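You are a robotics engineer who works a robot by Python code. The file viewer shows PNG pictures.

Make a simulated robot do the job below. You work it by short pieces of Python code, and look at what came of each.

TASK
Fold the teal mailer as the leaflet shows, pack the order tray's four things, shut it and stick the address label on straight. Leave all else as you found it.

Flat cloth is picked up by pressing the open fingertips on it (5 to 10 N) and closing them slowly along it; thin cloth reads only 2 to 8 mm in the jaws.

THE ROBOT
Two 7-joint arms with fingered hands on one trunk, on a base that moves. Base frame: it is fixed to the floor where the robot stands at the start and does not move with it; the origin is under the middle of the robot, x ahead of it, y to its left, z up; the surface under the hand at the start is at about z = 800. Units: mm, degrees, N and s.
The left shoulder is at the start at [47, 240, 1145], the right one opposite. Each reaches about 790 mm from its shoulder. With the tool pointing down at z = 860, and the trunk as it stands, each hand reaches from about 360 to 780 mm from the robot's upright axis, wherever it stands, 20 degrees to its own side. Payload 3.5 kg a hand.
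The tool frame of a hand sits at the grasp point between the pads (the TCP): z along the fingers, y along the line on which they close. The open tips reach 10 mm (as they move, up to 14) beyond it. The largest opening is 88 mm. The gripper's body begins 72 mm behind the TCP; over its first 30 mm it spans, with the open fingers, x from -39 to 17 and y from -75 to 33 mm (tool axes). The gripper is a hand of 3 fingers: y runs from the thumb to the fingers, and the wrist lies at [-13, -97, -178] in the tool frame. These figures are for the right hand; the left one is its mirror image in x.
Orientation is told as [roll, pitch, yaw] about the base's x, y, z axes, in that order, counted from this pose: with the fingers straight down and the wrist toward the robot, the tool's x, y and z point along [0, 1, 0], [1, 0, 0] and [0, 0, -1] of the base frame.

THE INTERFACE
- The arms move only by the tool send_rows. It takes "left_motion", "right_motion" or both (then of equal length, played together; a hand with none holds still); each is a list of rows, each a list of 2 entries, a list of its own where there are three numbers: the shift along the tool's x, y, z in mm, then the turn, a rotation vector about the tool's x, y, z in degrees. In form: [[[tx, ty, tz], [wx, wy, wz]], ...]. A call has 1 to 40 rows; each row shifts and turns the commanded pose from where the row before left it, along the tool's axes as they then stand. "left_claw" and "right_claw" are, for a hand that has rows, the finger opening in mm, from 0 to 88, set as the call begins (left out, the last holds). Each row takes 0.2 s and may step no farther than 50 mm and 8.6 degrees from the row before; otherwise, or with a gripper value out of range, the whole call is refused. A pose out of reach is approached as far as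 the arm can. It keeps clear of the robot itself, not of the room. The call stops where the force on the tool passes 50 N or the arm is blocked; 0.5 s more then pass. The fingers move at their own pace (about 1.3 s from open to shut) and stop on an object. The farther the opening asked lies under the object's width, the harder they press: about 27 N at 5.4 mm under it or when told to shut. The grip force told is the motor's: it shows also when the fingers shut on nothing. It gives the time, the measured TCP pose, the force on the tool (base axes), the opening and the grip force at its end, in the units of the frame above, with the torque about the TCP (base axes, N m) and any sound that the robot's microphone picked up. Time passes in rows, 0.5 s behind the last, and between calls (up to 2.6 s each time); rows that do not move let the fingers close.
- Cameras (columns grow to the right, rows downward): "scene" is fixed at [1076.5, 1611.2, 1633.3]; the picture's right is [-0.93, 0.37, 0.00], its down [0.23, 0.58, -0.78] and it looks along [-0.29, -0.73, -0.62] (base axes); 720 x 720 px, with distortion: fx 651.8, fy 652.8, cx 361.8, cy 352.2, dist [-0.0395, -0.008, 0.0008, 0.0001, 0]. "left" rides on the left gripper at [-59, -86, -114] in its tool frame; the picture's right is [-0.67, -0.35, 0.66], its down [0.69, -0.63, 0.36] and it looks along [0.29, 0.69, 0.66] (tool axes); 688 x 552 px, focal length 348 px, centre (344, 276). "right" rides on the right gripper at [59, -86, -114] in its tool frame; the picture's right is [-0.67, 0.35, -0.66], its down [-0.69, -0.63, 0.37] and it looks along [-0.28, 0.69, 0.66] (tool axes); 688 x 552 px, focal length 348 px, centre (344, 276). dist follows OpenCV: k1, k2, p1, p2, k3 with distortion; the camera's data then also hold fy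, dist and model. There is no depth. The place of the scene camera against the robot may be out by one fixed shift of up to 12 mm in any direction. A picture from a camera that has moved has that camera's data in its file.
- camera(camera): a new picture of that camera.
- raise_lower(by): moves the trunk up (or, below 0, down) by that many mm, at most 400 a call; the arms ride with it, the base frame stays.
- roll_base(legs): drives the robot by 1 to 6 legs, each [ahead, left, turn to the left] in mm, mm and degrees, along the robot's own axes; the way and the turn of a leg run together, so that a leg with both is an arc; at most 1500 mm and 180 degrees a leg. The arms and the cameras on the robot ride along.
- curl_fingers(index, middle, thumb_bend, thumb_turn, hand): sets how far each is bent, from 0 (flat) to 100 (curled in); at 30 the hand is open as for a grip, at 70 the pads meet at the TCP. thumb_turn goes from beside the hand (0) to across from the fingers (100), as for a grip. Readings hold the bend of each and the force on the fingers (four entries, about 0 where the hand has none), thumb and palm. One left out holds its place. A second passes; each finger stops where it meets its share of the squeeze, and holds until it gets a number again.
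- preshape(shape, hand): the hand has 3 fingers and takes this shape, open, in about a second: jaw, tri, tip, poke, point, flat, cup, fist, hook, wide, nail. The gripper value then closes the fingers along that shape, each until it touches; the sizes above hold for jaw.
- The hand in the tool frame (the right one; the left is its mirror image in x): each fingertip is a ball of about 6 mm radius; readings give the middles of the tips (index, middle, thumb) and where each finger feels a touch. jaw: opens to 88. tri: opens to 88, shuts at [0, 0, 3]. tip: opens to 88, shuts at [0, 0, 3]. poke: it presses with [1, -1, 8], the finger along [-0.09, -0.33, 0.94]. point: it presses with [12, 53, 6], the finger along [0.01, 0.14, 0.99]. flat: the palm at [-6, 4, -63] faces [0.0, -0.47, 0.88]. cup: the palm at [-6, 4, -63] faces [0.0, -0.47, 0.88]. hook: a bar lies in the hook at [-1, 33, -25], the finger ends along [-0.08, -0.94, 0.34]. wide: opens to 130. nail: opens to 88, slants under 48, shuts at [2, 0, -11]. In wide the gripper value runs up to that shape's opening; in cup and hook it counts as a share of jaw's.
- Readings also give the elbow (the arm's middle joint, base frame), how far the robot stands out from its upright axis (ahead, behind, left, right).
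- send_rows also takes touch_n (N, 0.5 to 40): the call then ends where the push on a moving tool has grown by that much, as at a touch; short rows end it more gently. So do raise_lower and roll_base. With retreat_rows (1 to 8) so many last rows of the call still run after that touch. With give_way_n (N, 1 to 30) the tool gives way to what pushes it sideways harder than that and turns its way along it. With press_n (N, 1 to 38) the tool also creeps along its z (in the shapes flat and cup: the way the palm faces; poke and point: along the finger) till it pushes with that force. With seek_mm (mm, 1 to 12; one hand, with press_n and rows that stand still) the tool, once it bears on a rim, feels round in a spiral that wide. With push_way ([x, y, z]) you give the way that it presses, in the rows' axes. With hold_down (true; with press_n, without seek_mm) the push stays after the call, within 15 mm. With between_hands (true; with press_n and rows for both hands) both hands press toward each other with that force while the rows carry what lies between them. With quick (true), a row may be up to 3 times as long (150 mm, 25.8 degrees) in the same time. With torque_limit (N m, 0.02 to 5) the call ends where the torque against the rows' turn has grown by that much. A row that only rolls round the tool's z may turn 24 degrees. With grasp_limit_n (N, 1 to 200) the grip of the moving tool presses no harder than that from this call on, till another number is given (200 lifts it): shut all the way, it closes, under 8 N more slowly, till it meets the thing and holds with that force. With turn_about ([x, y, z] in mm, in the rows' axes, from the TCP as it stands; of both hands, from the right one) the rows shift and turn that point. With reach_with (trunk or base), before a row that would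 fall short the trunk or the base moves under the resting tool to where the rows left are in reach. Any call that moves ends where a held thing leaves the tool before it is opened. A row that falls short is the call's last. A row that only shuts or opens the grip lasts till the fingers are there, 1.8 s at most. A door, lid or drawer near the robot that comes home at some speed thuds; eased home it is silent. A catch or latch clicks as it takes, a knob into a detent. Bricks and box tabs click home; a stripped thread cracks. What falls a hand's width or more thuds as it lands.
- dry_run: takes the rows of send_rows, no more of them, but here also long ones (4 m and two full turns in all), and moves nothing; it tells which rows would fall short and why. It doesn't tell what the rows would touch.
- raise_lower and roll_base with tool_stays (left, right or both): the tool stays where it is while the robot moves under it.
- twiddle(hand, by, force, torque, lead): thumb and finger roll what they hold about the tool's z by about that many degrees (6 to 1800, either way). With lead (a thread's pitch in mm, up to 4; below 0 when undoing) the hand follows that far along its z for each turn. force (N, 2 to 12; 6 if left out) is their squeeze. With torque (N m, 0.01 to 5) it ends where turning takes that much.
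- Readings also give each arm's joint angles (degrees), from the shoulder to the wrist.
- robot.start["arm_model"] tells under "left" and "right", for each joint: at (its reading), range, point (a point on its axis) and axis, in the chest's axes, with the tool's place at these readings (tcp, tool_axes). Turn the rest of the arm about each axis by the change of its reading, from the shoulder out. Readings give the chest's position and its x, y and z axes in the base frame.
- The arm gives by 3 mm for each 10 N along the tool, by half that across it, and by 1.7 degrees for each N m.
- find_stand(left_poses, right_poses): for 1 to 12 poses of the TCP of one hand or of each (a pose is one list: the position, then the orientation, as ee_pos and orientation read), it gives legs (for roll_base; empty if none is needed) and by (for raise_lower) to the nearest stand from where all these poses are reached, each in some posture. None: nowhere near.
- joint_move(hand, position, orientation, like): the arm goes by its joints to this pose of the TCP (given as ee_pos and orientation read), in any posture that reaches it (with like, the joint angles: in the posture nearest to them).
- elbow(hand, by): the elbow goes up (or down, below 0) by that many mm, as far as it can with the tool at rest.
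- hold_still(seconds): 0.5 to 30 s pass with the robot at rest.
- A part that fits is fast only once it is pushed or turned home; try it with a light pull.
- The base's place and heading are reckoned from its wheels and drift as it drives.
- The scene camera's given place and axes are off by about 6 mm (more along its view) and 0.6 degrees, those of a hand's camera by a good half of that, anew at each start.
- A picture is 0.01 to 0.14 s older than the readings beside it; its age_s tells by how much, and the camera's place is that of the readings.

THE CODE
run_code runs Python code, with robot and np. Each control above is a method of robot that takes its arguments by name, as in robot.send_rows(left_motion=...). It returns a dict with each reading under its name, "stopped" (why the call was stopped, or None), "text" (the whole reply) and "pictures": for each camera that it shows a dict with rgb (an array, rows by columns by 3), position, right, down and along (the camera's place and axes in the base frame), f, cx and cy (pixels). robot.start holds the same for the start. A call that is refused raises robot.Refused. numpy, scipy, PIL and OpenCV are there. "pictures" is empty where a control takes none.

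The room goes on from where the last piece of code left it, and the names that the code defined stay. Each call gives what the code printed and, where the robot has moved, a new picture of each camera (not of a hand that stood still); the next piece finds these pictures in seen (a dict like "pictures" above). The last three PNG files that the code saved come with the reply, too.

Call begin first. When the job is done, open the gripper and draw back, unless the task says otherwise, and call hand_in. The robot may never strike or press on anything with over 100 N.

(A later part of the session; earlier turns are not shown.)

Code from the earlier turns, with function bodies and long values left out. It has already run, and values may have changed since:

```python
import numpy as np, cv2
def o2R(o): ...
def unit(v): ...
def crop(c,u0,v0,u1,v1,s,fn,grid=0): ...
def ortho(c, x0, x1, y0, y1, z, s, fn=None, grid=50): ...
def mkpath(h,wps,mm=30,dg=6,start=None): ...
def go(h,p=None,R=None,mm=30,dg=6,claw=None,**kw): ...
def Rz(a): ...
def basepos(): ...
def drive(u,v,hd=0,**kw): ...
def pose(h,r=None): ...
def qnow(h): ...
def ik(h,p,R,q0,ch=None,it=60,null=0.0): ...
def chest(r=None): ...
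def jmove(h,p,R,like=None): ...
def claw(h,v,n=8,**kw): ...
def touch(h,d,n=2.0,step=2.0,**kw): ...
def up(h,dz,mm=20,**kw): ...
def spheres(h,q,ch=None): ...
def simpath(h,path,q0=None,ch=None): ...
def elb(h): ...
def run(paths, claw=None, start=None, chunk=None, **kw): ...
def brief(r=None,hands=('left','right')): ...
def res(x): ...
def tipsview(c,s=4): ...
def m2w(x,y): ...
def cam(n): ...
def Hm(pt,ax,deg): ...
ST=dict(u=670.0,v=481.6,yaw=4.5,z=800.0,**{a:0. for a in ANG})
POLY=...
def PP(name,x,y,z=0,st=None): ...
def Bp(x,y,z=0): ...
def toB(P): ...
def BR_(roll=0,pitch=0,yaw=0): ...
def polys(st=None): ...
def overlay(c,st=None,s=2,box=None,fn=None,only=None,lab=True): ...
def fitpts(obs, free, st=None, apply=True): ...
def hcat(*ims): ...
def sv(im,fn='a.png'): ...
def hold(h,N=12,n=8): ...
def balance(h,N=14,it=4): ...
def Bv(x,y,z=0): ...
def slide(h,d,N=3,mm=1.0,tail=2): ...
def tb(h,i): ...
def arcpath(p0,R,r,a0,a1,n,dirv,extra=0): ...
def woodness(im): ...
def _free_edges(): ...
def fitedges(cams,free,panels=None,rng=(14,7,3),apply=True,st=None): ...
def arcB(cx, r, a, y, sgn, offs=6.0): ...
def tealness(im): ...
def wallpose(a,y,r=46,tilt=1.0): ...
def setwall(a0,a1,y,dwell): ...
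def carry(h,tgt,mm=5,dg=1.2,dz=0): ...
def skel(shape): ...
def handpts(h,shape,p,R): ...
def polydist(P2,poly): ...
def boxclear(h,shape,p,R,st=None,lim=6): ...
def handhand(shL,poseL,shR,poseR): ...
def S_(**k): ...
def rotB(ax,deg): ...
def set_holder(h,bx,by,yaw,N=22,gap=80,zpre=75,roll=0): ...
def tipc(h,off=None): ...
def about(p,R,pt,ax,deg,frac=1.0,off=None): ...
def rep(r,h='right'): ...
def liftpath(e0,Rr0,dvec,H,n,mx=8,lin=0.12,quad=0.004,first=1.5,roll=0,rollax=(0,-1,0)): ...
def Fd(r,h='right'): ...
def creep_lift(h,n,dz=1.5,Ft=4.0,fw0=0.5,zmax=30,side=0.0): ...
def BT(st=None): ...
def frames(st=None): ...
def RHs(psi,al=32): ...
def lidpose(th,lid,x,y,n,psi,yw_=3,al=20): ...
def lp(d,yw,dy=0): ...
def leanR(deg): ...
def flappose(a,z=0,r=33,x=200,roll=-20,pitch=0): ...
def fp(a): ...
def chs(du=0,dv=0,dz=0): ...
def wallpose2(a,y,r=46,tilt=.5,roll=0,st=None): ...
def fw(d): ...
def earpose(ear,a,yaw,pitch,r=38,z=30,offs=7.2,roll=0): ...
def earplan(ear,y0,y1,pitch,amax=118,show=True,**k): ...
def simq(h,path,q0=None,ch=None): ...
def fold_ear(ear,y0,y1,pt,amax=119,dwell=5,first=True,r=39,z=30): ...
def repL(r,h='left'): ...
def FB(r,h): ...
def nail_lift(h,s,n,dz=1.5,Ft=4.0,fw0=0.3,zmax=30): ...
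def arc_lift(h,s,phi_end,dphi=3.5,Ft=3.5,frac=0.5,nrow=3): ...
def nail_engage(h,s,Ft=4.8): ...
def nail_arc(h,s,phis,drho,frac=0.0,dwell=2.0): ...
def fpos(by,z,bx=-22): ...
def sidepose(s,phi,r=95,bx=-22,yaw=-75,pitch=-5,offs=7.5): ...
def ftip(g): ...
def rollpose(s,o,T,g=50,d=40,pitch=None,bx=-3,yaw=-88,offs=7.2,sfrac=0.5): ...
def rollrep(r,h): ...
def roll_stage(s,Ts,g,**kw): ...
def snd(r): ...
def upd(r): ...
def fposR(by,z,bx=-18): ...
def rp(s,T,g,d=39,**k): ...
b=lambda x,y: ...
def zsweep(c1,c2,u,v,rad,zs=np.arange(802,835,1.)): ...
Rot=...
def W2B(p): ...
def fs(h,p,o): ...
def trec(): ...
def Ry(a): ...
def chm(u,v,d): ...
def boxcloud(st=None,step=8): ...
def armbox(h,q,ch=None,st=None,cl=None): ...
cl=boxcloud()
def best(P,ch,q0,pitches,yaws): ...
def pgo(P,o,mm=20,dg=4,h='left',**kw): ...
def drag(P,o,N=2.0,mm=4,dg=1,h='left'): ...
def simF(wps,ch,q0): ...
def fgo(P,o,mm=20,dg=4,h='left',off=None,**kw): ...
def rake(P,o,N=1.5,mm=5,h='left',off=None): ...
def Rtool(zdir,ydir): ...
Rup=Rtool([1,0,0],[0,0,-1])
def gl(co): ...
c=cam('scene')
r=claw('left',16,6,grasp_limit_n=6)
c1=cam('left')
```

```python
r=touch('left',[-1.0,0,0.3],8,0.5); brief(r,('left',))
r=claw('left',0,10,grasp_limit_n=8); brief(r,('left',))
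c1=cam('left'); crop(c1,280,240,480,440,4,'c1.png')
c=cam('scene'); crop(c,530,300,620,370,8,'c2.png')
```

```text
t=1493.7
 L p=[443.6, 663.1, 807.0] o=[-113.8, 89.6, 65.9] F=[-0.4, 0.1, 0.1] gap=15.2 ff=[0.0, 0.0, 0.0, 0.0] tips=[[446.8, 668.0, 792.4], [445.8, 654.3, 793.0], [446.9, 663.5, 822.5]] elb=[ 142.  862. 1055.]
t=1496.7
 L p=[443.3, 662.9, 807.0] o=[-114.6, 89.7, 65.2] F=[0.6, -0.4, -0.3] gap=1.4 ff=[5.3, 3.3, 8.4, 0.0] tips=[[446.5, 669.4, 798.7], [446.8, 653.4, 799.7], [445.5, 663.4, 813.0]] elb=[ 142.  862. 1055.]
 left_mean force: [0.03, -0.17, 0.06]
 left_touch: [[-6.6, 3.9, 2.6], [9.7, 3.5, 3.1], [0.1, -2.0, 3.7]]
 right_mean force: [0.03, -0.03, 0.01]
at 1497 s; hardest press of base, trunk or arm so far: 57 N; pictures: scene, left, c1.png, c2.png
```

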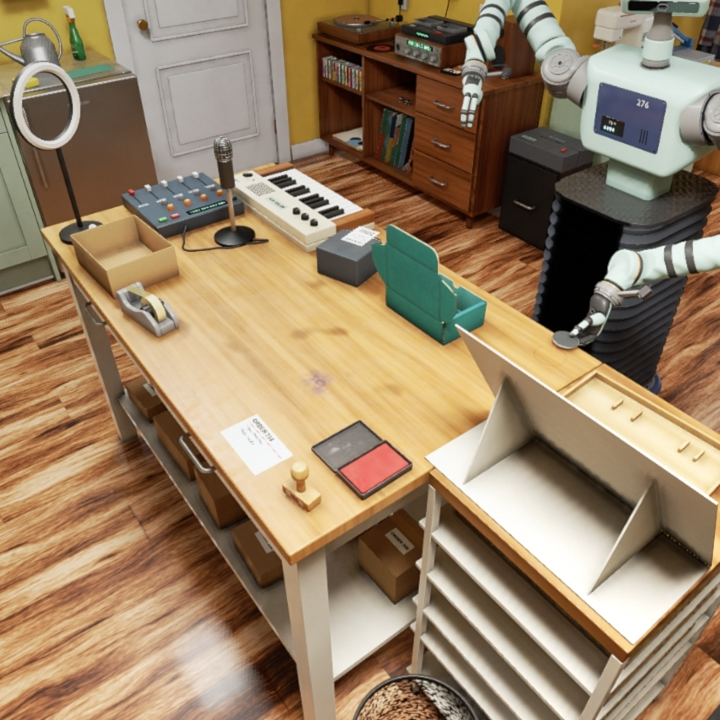

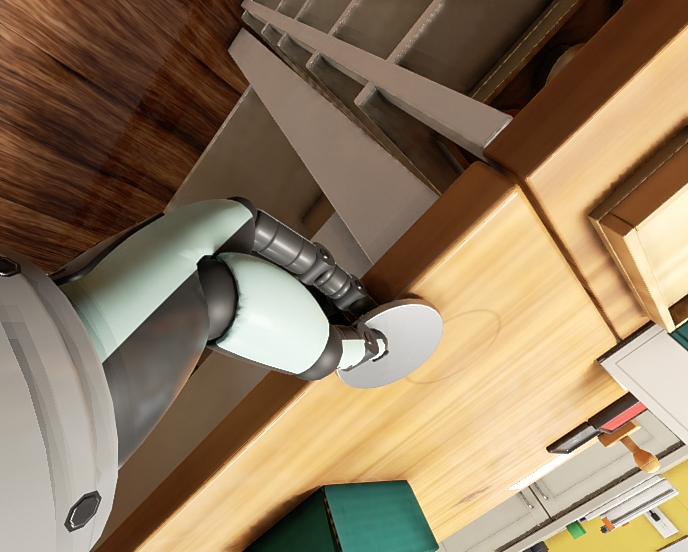

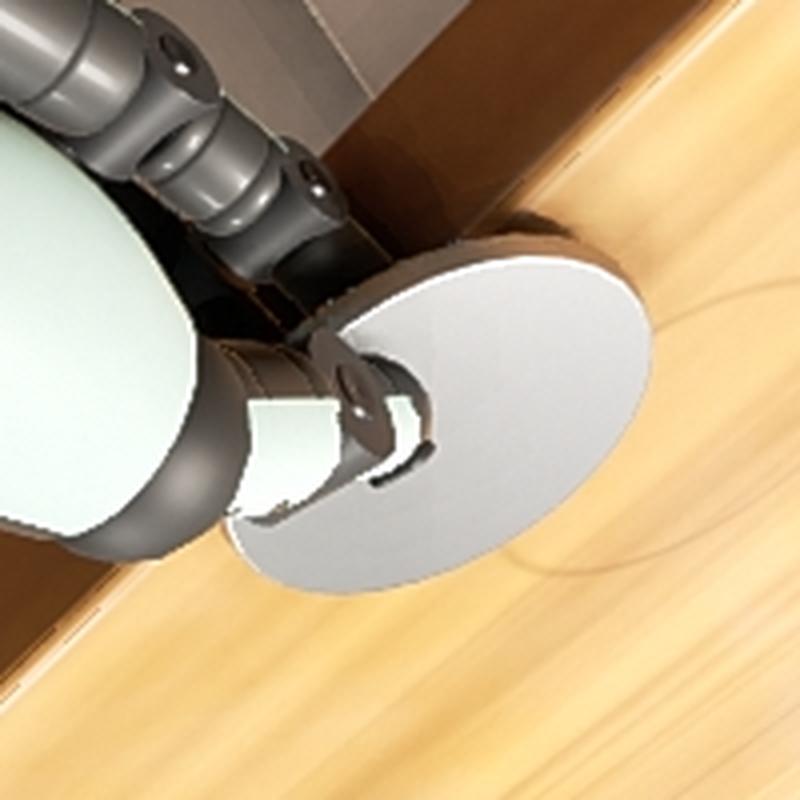

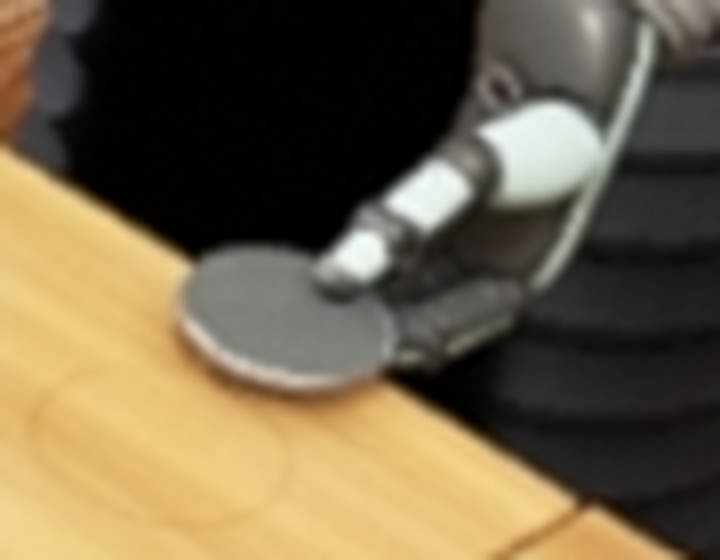

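```python
def Rtilt(t,yaw=0):
    t=np.radians(t); return Rz(yaw)@Rtool([np.cos(t),0,-np.sin(t)],[-np.sin(t),0,-np.cos(t)])
b_=basepos(); print(b_)
for du,yw in ((150,0),(150,-20),(190,-20),(150,-35)):
    ch=chs(du,0,0); q=qnow('left')
    q,_,_=ik('left',np.array([443+du,663,855.]),Rup,q,ch)
    dB=Rz(yw)@np.array([-22,0,0])
    wps=[(np.array([560,560,905.]),Rtilt(25,yw)),(Bp(dB[0],dB[1],100),Rtilt(45,yw)),(Bp(dB[0],dB[1],62),Rtilt(50,yw))]
    path=mkpath('left',wps,20,5,start=(np.array([443+du,663,855.]),Rup))
    print(du,yw,simpath('left',path,q,ch),boxclear('left','jaw5',*wps[2],ST,12),boxclear('left','jaw30',*wps[2],ST,12))
    qq=simpath('left',path,q,ch)['q']; print(armbox('left',qq,ch,cl=cl))
```

```text
[-1.05835894e+02  4.04183379e+02 -2.00000000e-01]
150 0 {'clear': (62, 'palm', 'table'), 'err': 0.0, 'margin': 23, 'elbow_z': 1091, 'q': array([ 85.,  25., -78.,  74., 108., -95., -84.])} midP-F:4i midM-F:4i midP-F:0o midM-F:1o midD-F:10i idxP-F:11i idxM-F:11i
(55, 'palm')
150 -20 {'clear': (60, 'palm', 'table'), 'err': 0.0, 'margin': 23, 'elbow_z': 1095, 'q': array([  91.,   30.,  -89.,   78.,  113.,  -84., -108.])} midP-F:4i midM-F:4i midP-F:-1i midM-F:-1i midD-F:10i
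(55, 'palm')
190 -20 {'clear': (60, 'palm', 'table'), 'err': 0.0, 'margin': 15, 'elbow_z': 1095, 'q': array([ 90.,  33., -88.,  90., 109., -85., -99.])} midP-F:4i midM-F:4i midP-F:-1i midM-F:-1i midD-F:10i
(57, 'palm')
150 -35 {'clear': (58, 'palm', 'table'), 'err': 0.0, 'margin': 23, 'elbow_z': 1095, 'q': array([  96.,   32.,  -98.,   79.,  117.,  -75., -128.])} midP-F:8i midM-F:8i midP-F:2i midM-F:2i
(42, 'cam')
at 1497 s; hardest press of base, trunk or arm so far: 57 N; pictures: none, as the robot has not moved
```

```python
for t,bx,z in ((55,-8,71),(58,-6,73),(52,-8,69)):
    Rr=Rtilt(t,-5); pp=Bp(bx,0,z)
    ch=chs(170,0,0); q,_,_=ik('left',np.array([443+170,663,855.]),Rup,qnow('left'),ch)
    path=mkpath('left',[(np.array([560,560,905.]),Rtilt(25,-5)),(Bp(bx-10,0,110),Rtilt(t-5,-5)),(pp,Rr)],20,5,start=(np.array([443+170,663,855.]),Rup))
    s_=simpath('left',path,q,ch); print(t,s_,boxclear('left','jaw5',pp,Rr,ST,12),'|',boxclear('left','jaw24',pp,Rr,ST,12),armbox('left',s_['q'],ch,cl=cl))
r=go('left',np.array([441,663,825.]),Rup,mm=5)
r=go('left',np.array([455,663,842.]),Rup,mm=8)
r=go('left',np.array([510,663,858.]),Rup,mm=12); brief(r,('left',))
c1=cam('left'); crop(c1,280,240,480,440,4,'c1.png')
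```

```text
55 {'clear': (60, 'palm', 'table'), 'err': 0.0, 'margin': 19, 'elbow_z': 1091, 'q': array([ 88.,  25., -80.,  72., 117., -97., -91.])}  |  (52, 'cam')
58 {'clear': (60, 'palm', 'table'), 'err': 0.0, 'margin': 19, 'elbow_z': 1091, 'q': array([  89.,   24.,  -80.,   68.,  121., -100.,  -93.])}  |  (42, 'cam')
52 {'clear': (60, 'palm', 'table'), 'err': 0.0, 'margin': 19, 'elbow_z': 1091, 'q': array([ 87.,  26., -79.,  76., 112., -95., -89.])}  |  (62, 'cam')
t=1500.5
 L p=[508.6, 661.5, 856.8] o=[103.9, 89.7, -75.9] F=[0.4, -0.5, -0.3] gap=0.2 ff=[5.1, 3.2, 8.1, 0.0] tips=[[512.1, 666.4, 849.4], [511.9, 652.7, 850.6], [511.8, 661.5, 863.9]] elb=[ 167.  851. 1085.]
 left_touch: [[-5.4, 3.1, 3.3], [8.4, 3.4, 2.9], [-0.2, -2.6, 3.1]]
at 1500 s; hardest press of base, trunk or arm so far: 57 N; pictures: scene, left, c1.png
```

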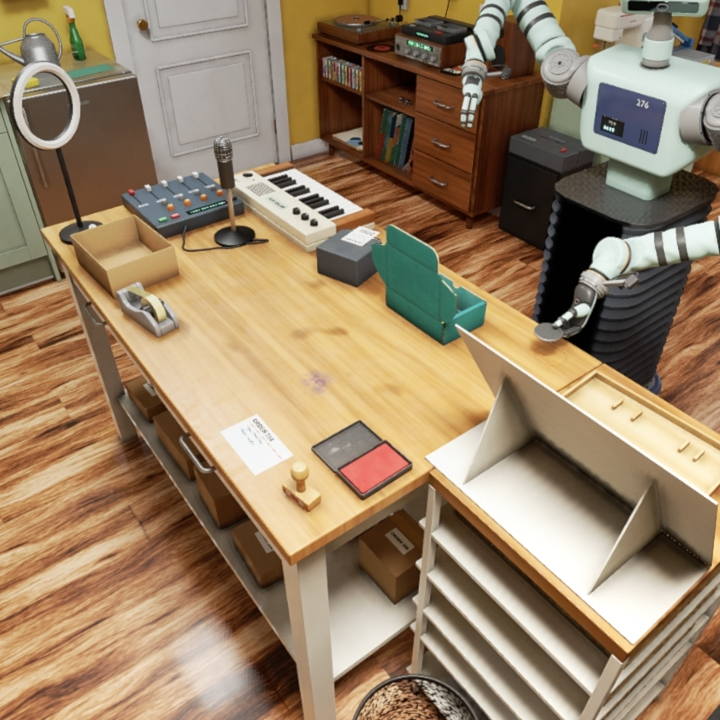

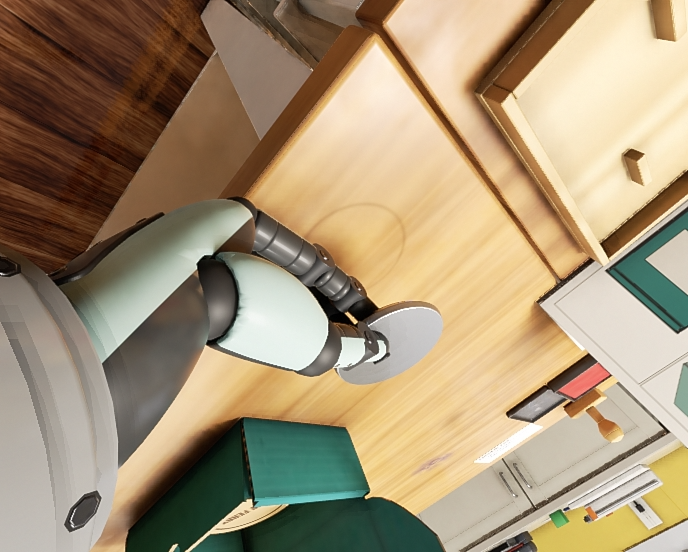

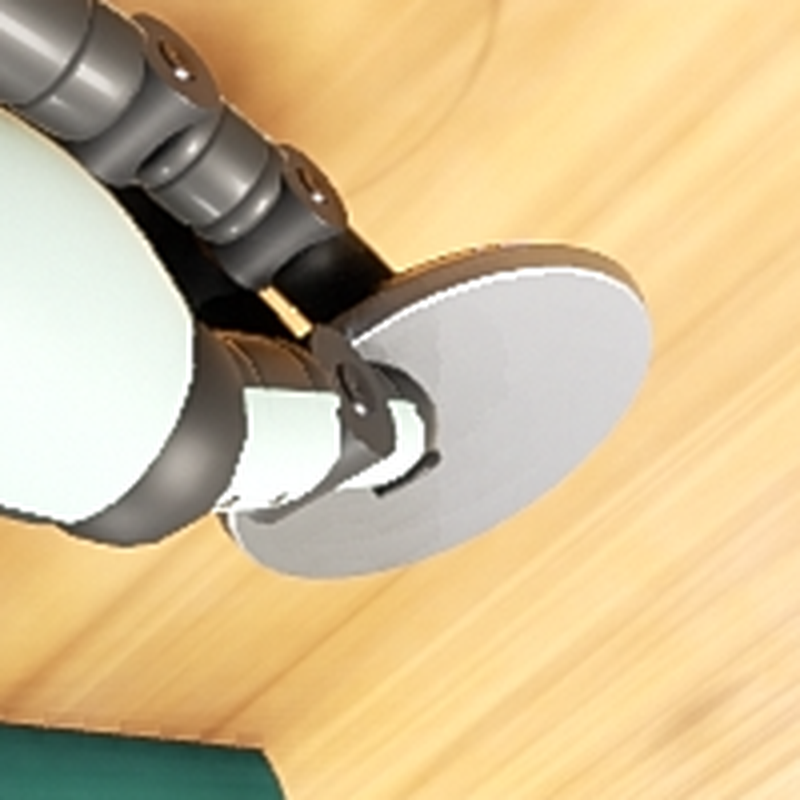

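```python
b_=basepos(); r=drive(b_[0]+150,b_[1]); 
Rr=Rtilt(52,-5)
path=mkpath('left',[(np.array([590,590,900.]),Rtilt(20,-5)),(np.array([580,500,915.]),Rtilt(38,-5)),(Bp(-15,0,110),Rtilt(48,-5)),(Bp(-9,0,85),Rr)],18,4)
print(len(path),simpath('left',path))
r=run({'left':path}); brief(r,('left',)); print(toB(pose('left')[0]))
c1=cam('left'); overlay(c1,ST,2,None,'ov.png')
```

```text
base [ 4.44058809e+01  3.98112205e+02 -2.00000000e-01] None
20 {'clear': (61, 'palm', 'table'), 'err': 0.0, 'margin': 27, 'elbow_z': 1093, 'q': array([ 92.,  26., -83.,  71., 117., -93., -93.])}
t=1509.0
 L p=[606.7, 417.9, 882.7] o=[-0.4, 38.0, 174.7] F=[-1.2, -0.1, -0.3] gap=0.0 ff=[5.0, 3.3, 8.3, 0.1] tips=[[604.5, 423.4, 875.3], [603.1, 409.4, 876.2], [613.8, 417.6, 884.7]] elb=[ 419.  646. 1141.]
 left_touch: [[-5.8, 3.7, 4.3], [9.1, 2.9, 2.8], [0.0, -2.2, 3.7]]
[-8.76455367  0.23725837 82.7       ]
at 1509 s; hardest press of base, trunk or arm so far: 57 N; pictures: scene, right, left, ov.png
```

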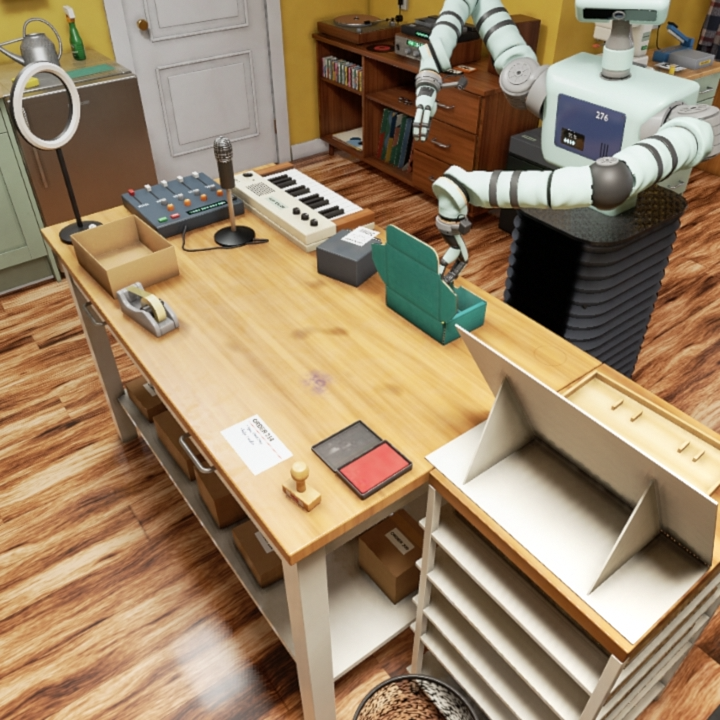

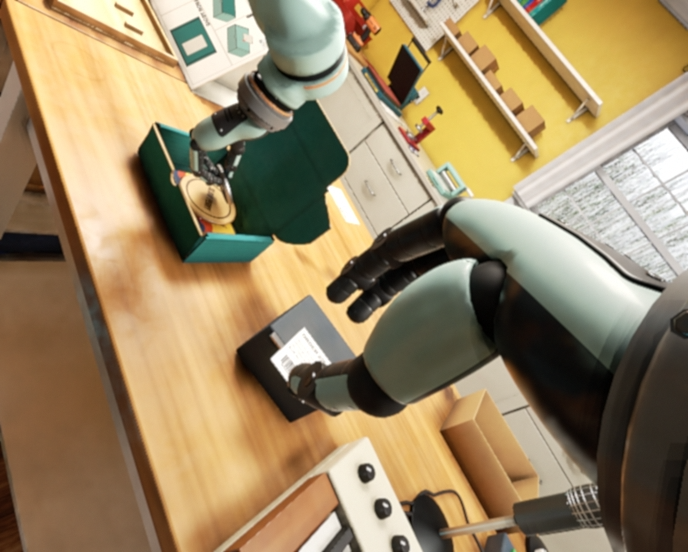

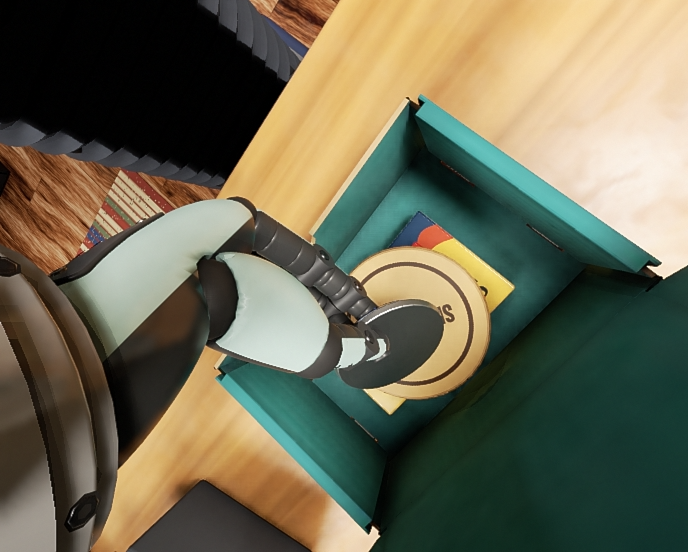

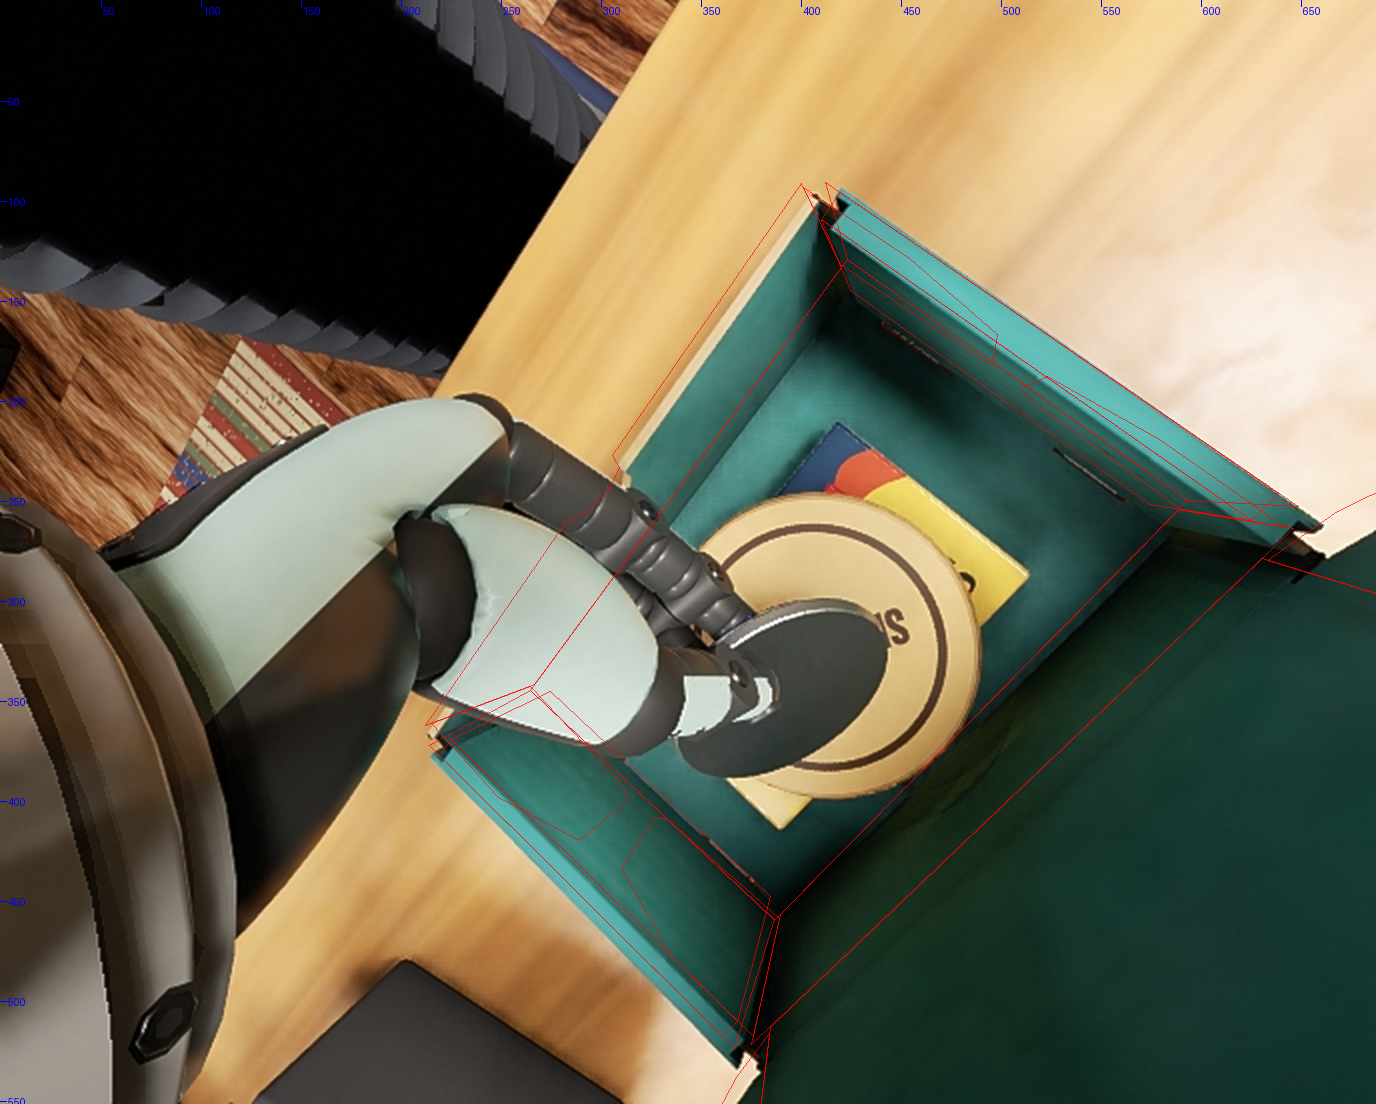

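```python
r=go('left',Bp(-4,0,65),Rr,mm=2.5,touch_n=2); brief(r,('left',)); print(toB(pose('left')[0]))
r=claw('left',18,8); brief(r,('left',))
c1=cam('left'); sv(c1['rgb'],'l.png')
p_,R_=pose('left'); r=go('left',p_-R_[:,2]*30,R_,mm=3); r=up('left',30,mm=10)
```

```text
t=1511.0
 L p=[611.9, 418.3, 865.6] o=[0.2, 37.8, 175.1] F=[-0.5, 1.1, 1.2] gap=0.0 ff=[5.0, 3.5, 9.0, 0.0] tips=[[608.4, 423.7, 857.3], [608.3, 409.7, 859.2], [618.2, 418.3, 866.2]] elb=[ 417.  642. 1129.]
 left_touch: [[-6.2, 4.1, 2.8], [9.0, 3.0, 3.0], [-0.4, -1.7, 2.9]]
[-3.54814615  0.43497682 65.6       ]
t=1513.6
 L p=[611.6, 418.5, 865.7] o=[0.4, 37.7, 175.2] F=[0.2, -0.5, -0.6] gap=18.0 ff=[0.1, 0.1, 0.0, 0.1] tips=[[602.7, 424.8, 853.6], [601.5, 409.9, 853.8], [624.6, 417.0, 872.5]] elb=[ 418.  642. 1131.]
 left_mean force: [-0.2, 0.03, 0.07]
 right_mean force: [0.03, -0.05, -0.03]
at 1517 s; hardest press of base, trunk or arm so far: 57 N; pictures: scene, left, l.png
```

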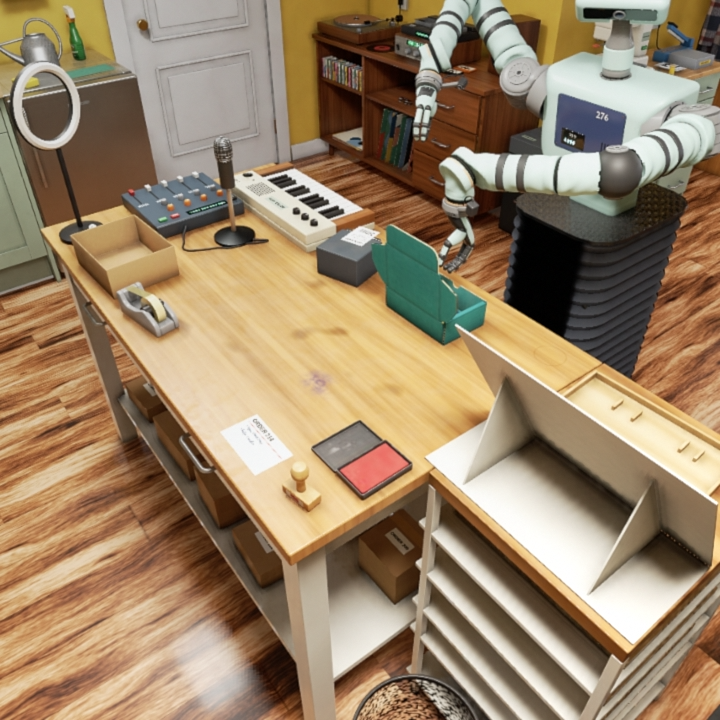

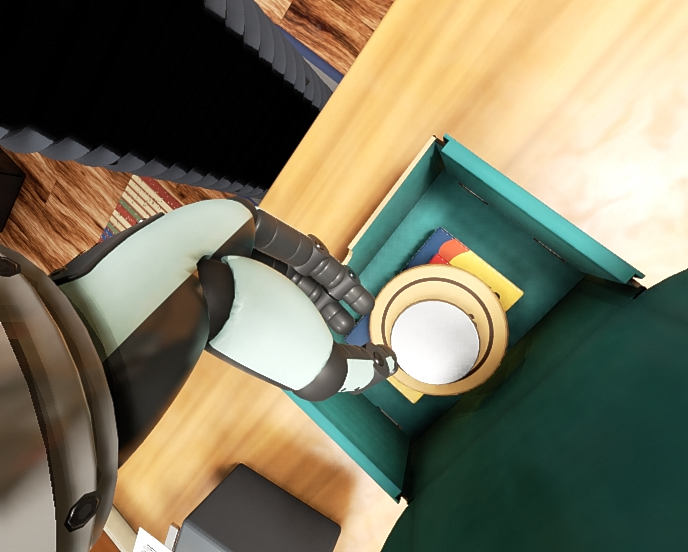

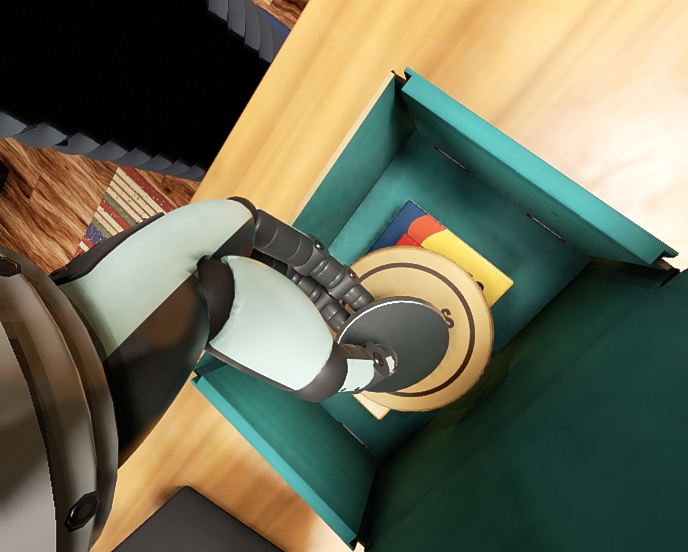

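```python
RA=o2R([0,-15,0]); axr=unit(np.array([np.cos(np.radians(50)),0,-np.sin(np.radians(50))]))
Rm=Rot.from_rotvec(axr*np.radians(90)).as_matrix()@RA; Rn=Rot.from_rotvec(axr*np.radians(170)).as_matrix()@RA
path=mkpath('left',[(np.array([570,520,980.]),Rn),(np.array([570,620,980.]),Rm),(np.array([570,620,980.]),o2R([0,-10,-35]))],25,6)
print(len(path),simpath('left',path))
r=run({'left':path},claw={'left':40})
path=mkpath('right',[(np.array([560,230,990.]),o2R([0,-10,35]))],30,6); print(simpath('right',path))
r=run({'right':path},claw={'right':40}); brief(r)
cL=cam('left'); cR=cam('right'); overlay(cL,ST,2,(340,0,688,400),'ov.png'); overlay(cR,ST,2,(0,0,400,400),'ov2.png')
```

```text
31 {'clear': (180, 'palm', 'table'), 'err': 0.2, 'margin': 21, 'elbow_z': 1176, 'q': array([ 71.,  82., -66., 115.,  84., -42.,  35.])}
{'clear': (165, 'palm', 'printer'), 'err': 26.0, 'margin': 2, 'elbow_z': 1307, 'q': array([-49., 145.,  41., 111., 162.,   2., -42.])}
t=1529.6
 L p=[570.8, 620.5, 980.8] o=[-0.1, -10.2, -34.8] F=[-0.3, -0.0, 0.3] gap=38.4 ff=[0.0, 0.1, 0.0, 0.1] tips=[[588.3, 601.2, 981.8], [597.6, 612.9, 981.5], [549.4, 635.6, 974.8]] elb=[ 265.  901. 1186.]
 R p=[521.7, 196.8, 1011.8] o=[0.4, -11.7, 35.1] F=[0.1, -0.3, 0.3] gap=39.1 ff=[0.0, 0.0, 0.0, 0.1] tips=[[540.5, 215.6, 1013.4], [548.7, 203.6, 1014.4], [499.7, 182.3, 1004.6]] elb=[ 236.   -4. 1357.]
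 right hand out of reach, approached as far as the arm can: row 1 (row 1: joint 2, 5 at its end (1 is at the shoulder); short by 25.0 mm and 1.0 degrees)
Traceback (most recent call last):
  File "code240", line 7, in <module>
    r=run({'right':path},claw={'right':40}); brief(r)
Abort: out of reach
at 1530 s; hardest press of base, trunk or arm so far: 57 N; pictures: scene, right, left
```

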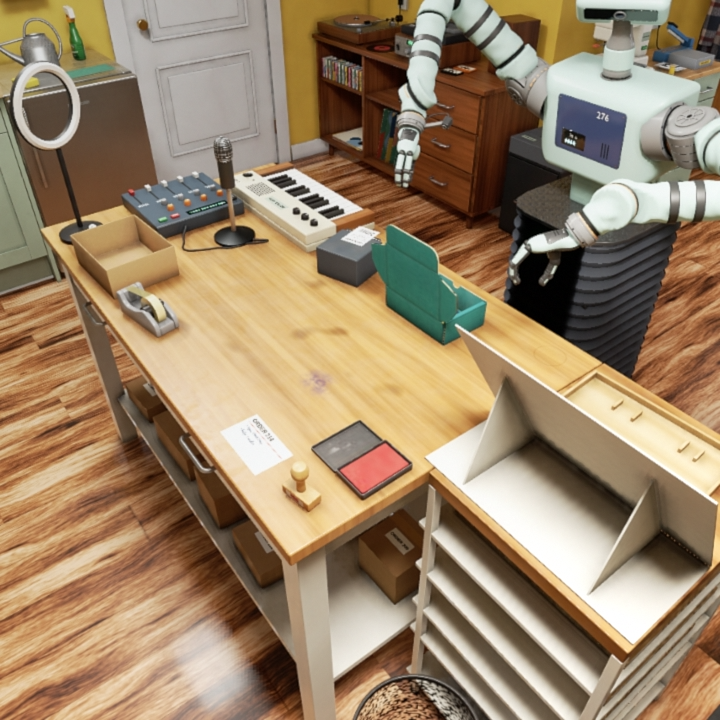

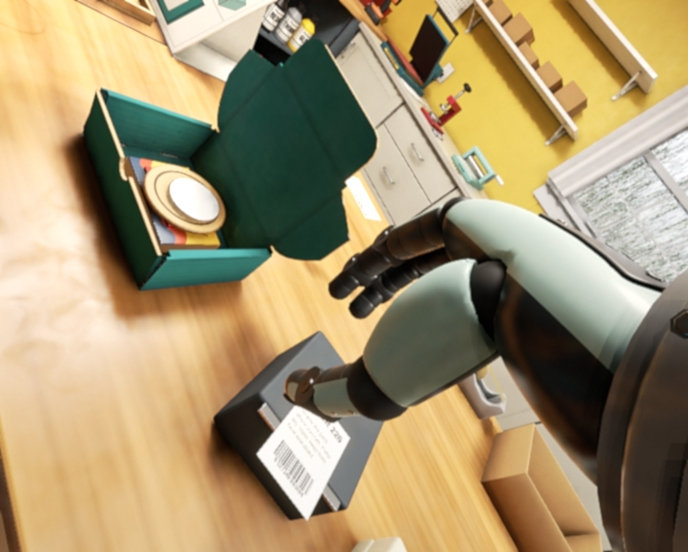

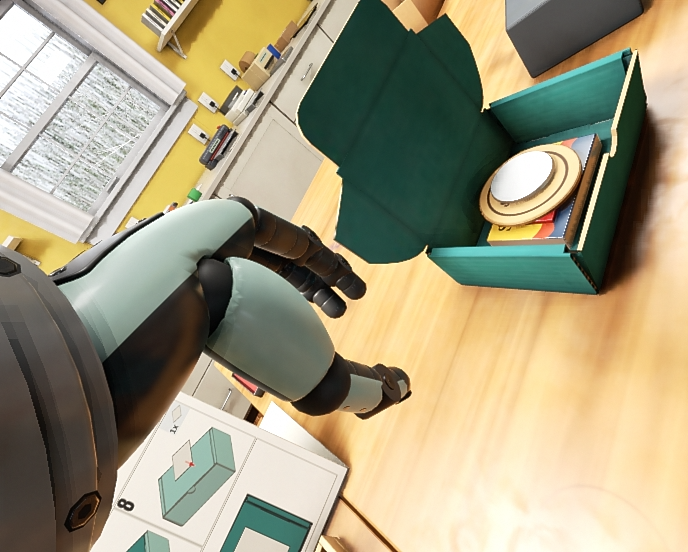

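```python
print(qnow('right').round())
r=upd(robot.elbow(hand='right',by=-150)); print(qnow('right').round(),elb('right'),r['stopped'])
cL=cam('left'); cR=cam('right'); overlay(cL,ST,3,(280,0,688,320),'ov.png'); overlay(cR,ST,3,(60,20,400,310),'ov2.png')
```

```text
[-30. 148.  22. 121. 154.   5. -29.]
[-30. 148.  22. 121. 154.   5. -29.] [ 236.   -4. 1357.] None
at 1530 s; hardest press of base, trunk or arm so far: 57 N; pictures: scene, ov.png, ov2.png
```

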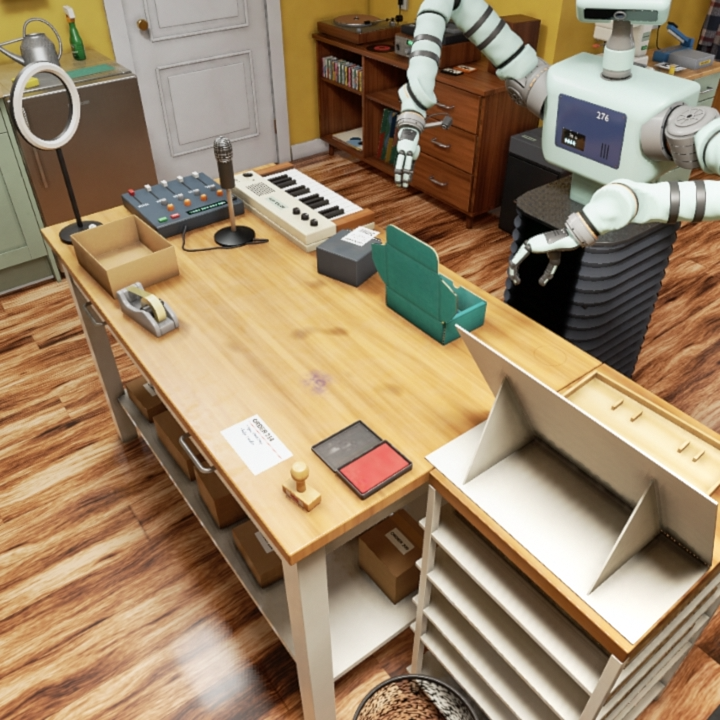

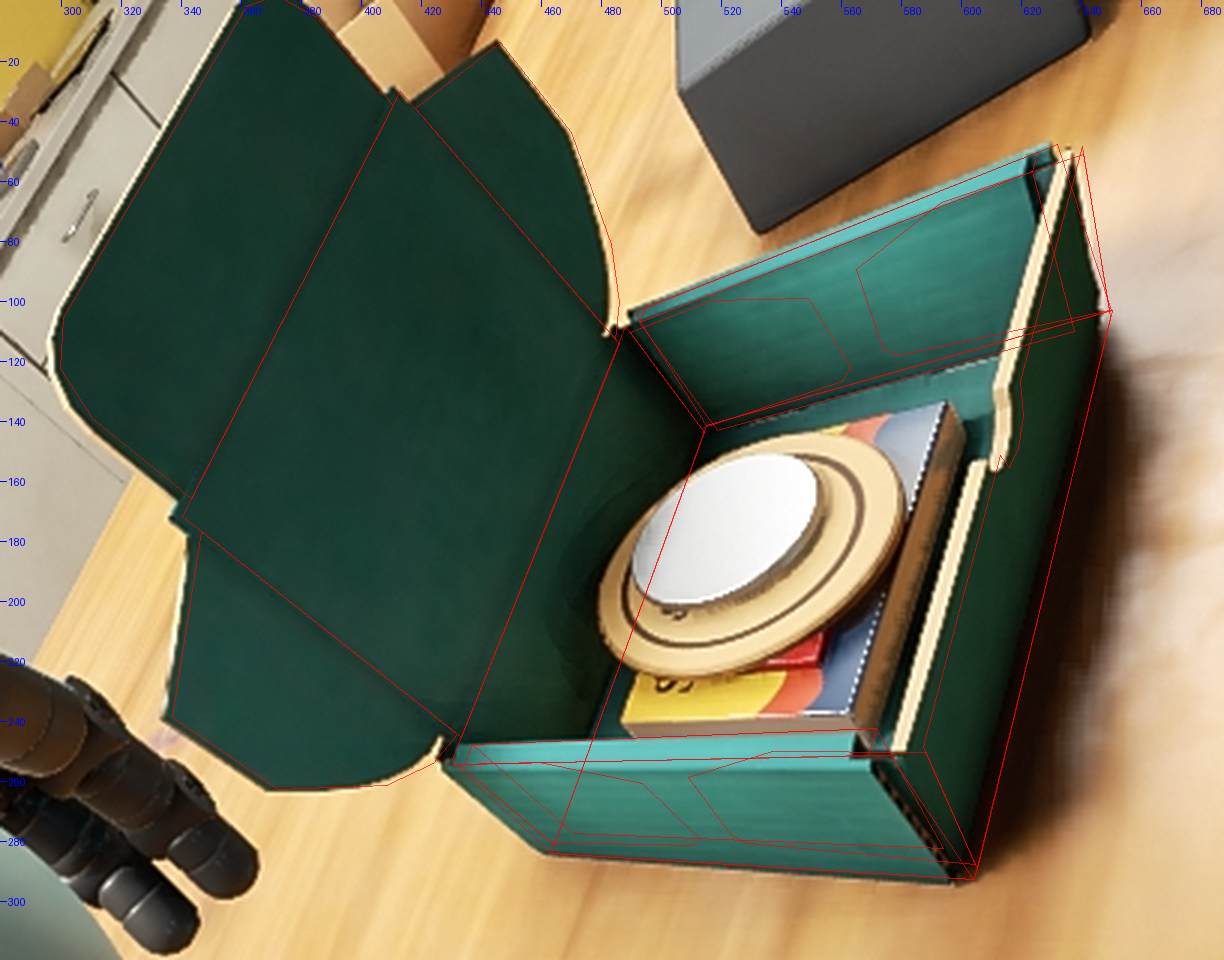

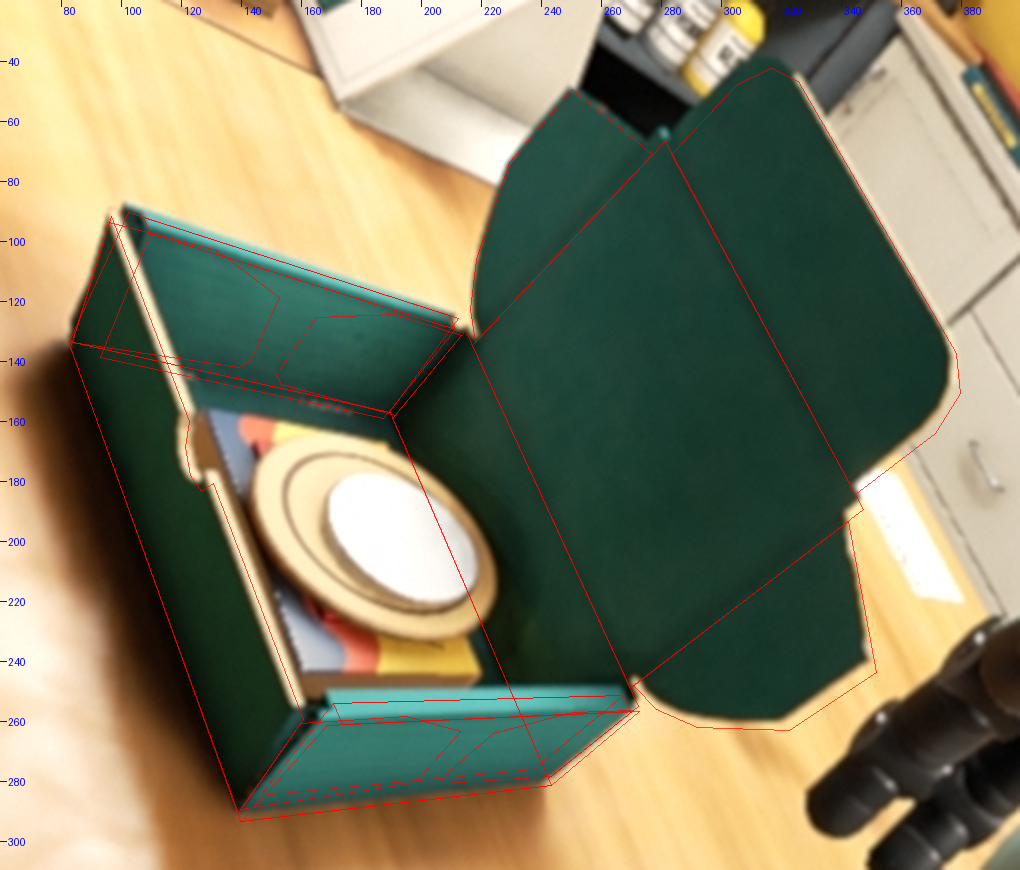

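```python
obsL=[(cL,'lid',232.5,82.7,336.5,171.7),(cL,'lid',232.5,-82.7,410.5,29),(cL,'dL',209.2,132.3,334,239.5),(cL,'dR',209.2,-132.3,445.5,13.5),(cL,'dL',170.5,132.3,368.5,263.3),
      (cL,'base',60.5,94,461,284.5),(cL,'base',-60.5,94,598,294)]
obsR=[(cR,'lid',232.5,82.7,280.5,62),(cR,'dL',209.2,132.3,250,49),(cR,'dR',209.2,-132.3,350,240),(cR,'dR',170.5,-132.3,319.5,260),(cR,'base',-60.5,-94,138.5,290.5),(cR,'base',60.5,-94,241,279),(cR,'base',-60.5,94,83,133.5)]
print(POLY['dL'],POLY['tuck'],POLY['F'])
print(fitpts(obsL+obsR,['u','v','yaw','lid','dL','dR'],apply=False))
r=jmove('right',np.array([470,170,1050.]),o2R([0,-10,30]),like=[71,90,-66,120,84,-42,35]); print(qnow('right').round(),elb('right'))
```

```text
[(119.5, 82.7), (124, 96.2), (137.2, 111.6), (170.7, 132.3), (209.5, 132.3), (225.7, 82.7)] [(232.5, 76.5), (232.5, -76.5), (266, -76.5), (279, -71), (284.5, -59), (284.5, 59), (279, 71), (266, 76.5)] [(-60.5, 91.2), (-60.5, -91.2), (-118.4, -91.2), (-118.4, -11.4), (-110.5, -8), (-107.6, 0), (-110.5, 8), (-118.4, 11.4), (-118.4, 91.2)]
{'u': 617.1, 'v': 420.7, 'yaw': 2.1, 'lid': -2.7, 'dL': -1.5, 'dR': 0.9} res [ 2.5  1.8  2.4  1.9  0.6  1.5  1.8  0.6  0.8  1.5 -0.3  1.3  1.6  2.
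  0.3  3.2  1.1  0.2 -0.4  1.9  1.8  1.4  1.4 -0.2  2.4  0.7  1.2 -2. ]
{'u': 617.1, 'v': 420.7, 'yaw': 2.1, 'lid': -2.7, 'dL': -1.5, 'dR': 0.9}
[ 70. 102. -55. 138.  89. -49.  52.] [ 179. -122. 1239.]
at 1533 s; hardest press of base, trunk or arm so far: 57 N; pictures: scene, right
```

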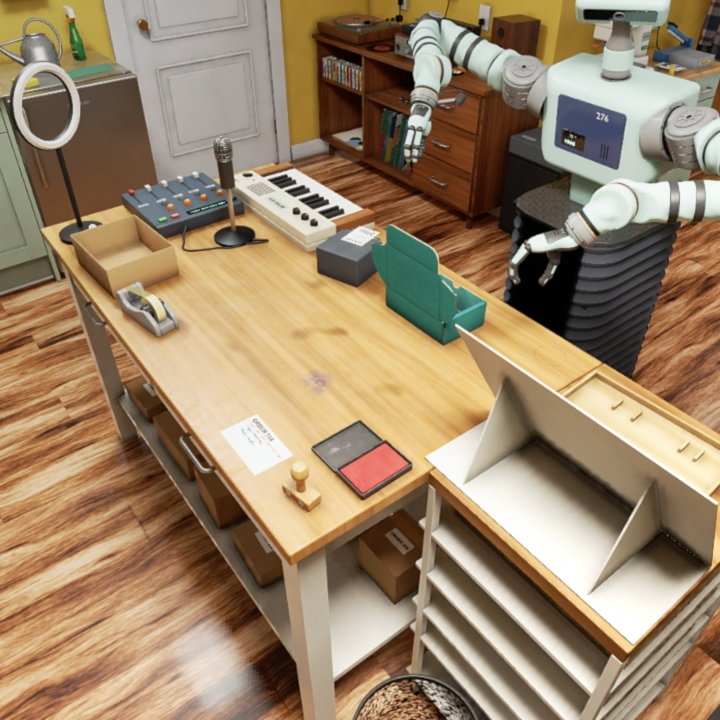

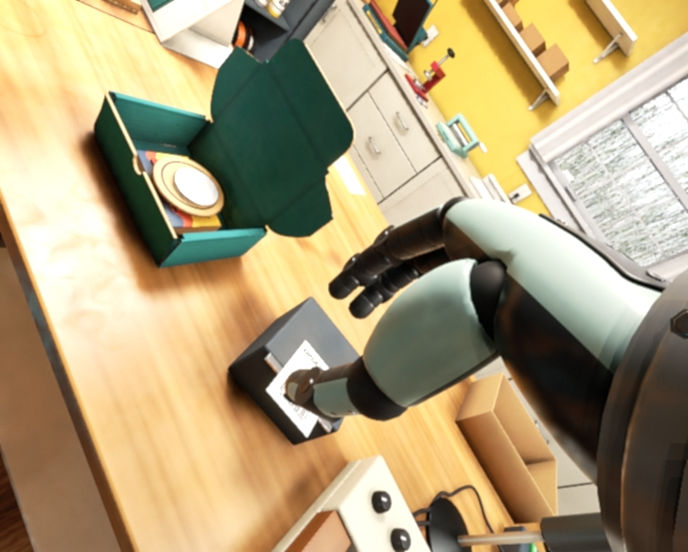

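```python
ST.update(u=617.1,v=420.7,yaw=2.1,lid=-2.7,dL=0,dR=0,F=86); cl=boxcloud()
def tuckpose(al,lead,by=8,xg=272,shr=0,st=None):
    st=dict(st or ST); st['tuck']=al
    P=PP('tuck',xg-shr,by,0,st); lean=90-(st['B']+st['lid'])
    R=BR_(0,lean-al-lead,0)
    return P-R@np.array([0,0,3.]),R
print(PP('tuck',272,0,0),PP('tuck',272,0,1),PP('lid',232.5,0,0),PP('lid',117.5,0,0))
wp=[tuckpose(0,5)]+[tuckpose(a_,np.interp(a_,[0,15,50,90],[5,18,15,-3]),shr=np.interp(a_,[0,10,40],[0,1,0])) for a_ in np.arange(5,91,5)]
pre=(wp[0][0]+np.array([-4,0,45]),wp[0][1])
path=mkpath('left',[(np.array([620,520,1080.]),o2R([0,-5,-15])),pre]+wp,25,6)
print(len(path),simpath('left',path))
print(boxclear('left','jaw3',*wp[-1],S_(tuck=90),10)); 
q=simpath('left',path)['q']; print(armbox('left',q,chest(),S_(tuck=90)),[ (n,p.round()) for n,p,r_r in spheres('left',q,chest())])
r=go('right',np.array([600,215,1000.]),o2R([0,-25,55]))
path=mkpath('left',[(np.array([620,520,1080.]),o2R([0,-5,-15])),pre],25,6); r=run({'left':path},claw={'left':30}); brief(r)
```

```text
[ 695.87510943  423.58855213 1010.65796904] [ 694.88072215  423.55208961 1010.75728879] [691.95461412 423.4447941  971.35327403] [680.54051383 423.02625804 856.92188348]
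34 {'clear': (55, 'wrist', 'table'), 'err': 0.0, 'margin': 11, 'elbow_z': 1055, 'q': array([  76.,   26.,  -98.,   86.,   -3., -123.,  161.])}
idxM-tuck:-1o idxD-tuck:-1o midD-tuck:1o thD-tuck:2i midM-tuck:6o thM-tuck:8i
(33, 'cam') [('elbow', array([ 399.,  676., 1054.])), ('upper', array([ 217.,  650., 1123.])), ('upper', array([ 315.,  664., 1086.])), ('fore', array([ 414.,  616., 1017.])), ('fore', array([429., 556., 980.])), ('fore', array([444., 496., 943.])), ('fore', array([455., 448., 914.])), ('wrist', array([458., 436., 906.])), ('flange', array([519., 436., 932.])), ('cam', array([519., 364., 902.])), ('palm', array([563., 428., 973.]))]
t=1538.5
 L p=[690.6, 433.4, 1057.2] o=[0.3, 0.7, 1.9] F=[0.1, 0.2, -0.1] gap=30.8 ff=[0.0, 0.0, 0.0, 0.1] tips=[[712.4, 428.5, 1054.1], [711.8, 442.8, 1053.5], [668.8, 432.7, 1055.5]] elb=[ 414.  668. 1222.]
 R p=[599.9, 213.1, 1000.4] o=[0.5, -25.4, 54.9] F=[-0.1, -0.3, -0.5] gap=39.1 ff=[0.0, 0.0, 0.0, 0.1] tips=[[610.5, 236.2, 1008.1], [622.2, 227.6, 1009.0], [585.5, 194.0, 987.2]] elb=[ 279.  -91. 1136.]
at 1539 s; hardest press of base, trunk or arm so far: 57 N; pictures: scene, right, left
```

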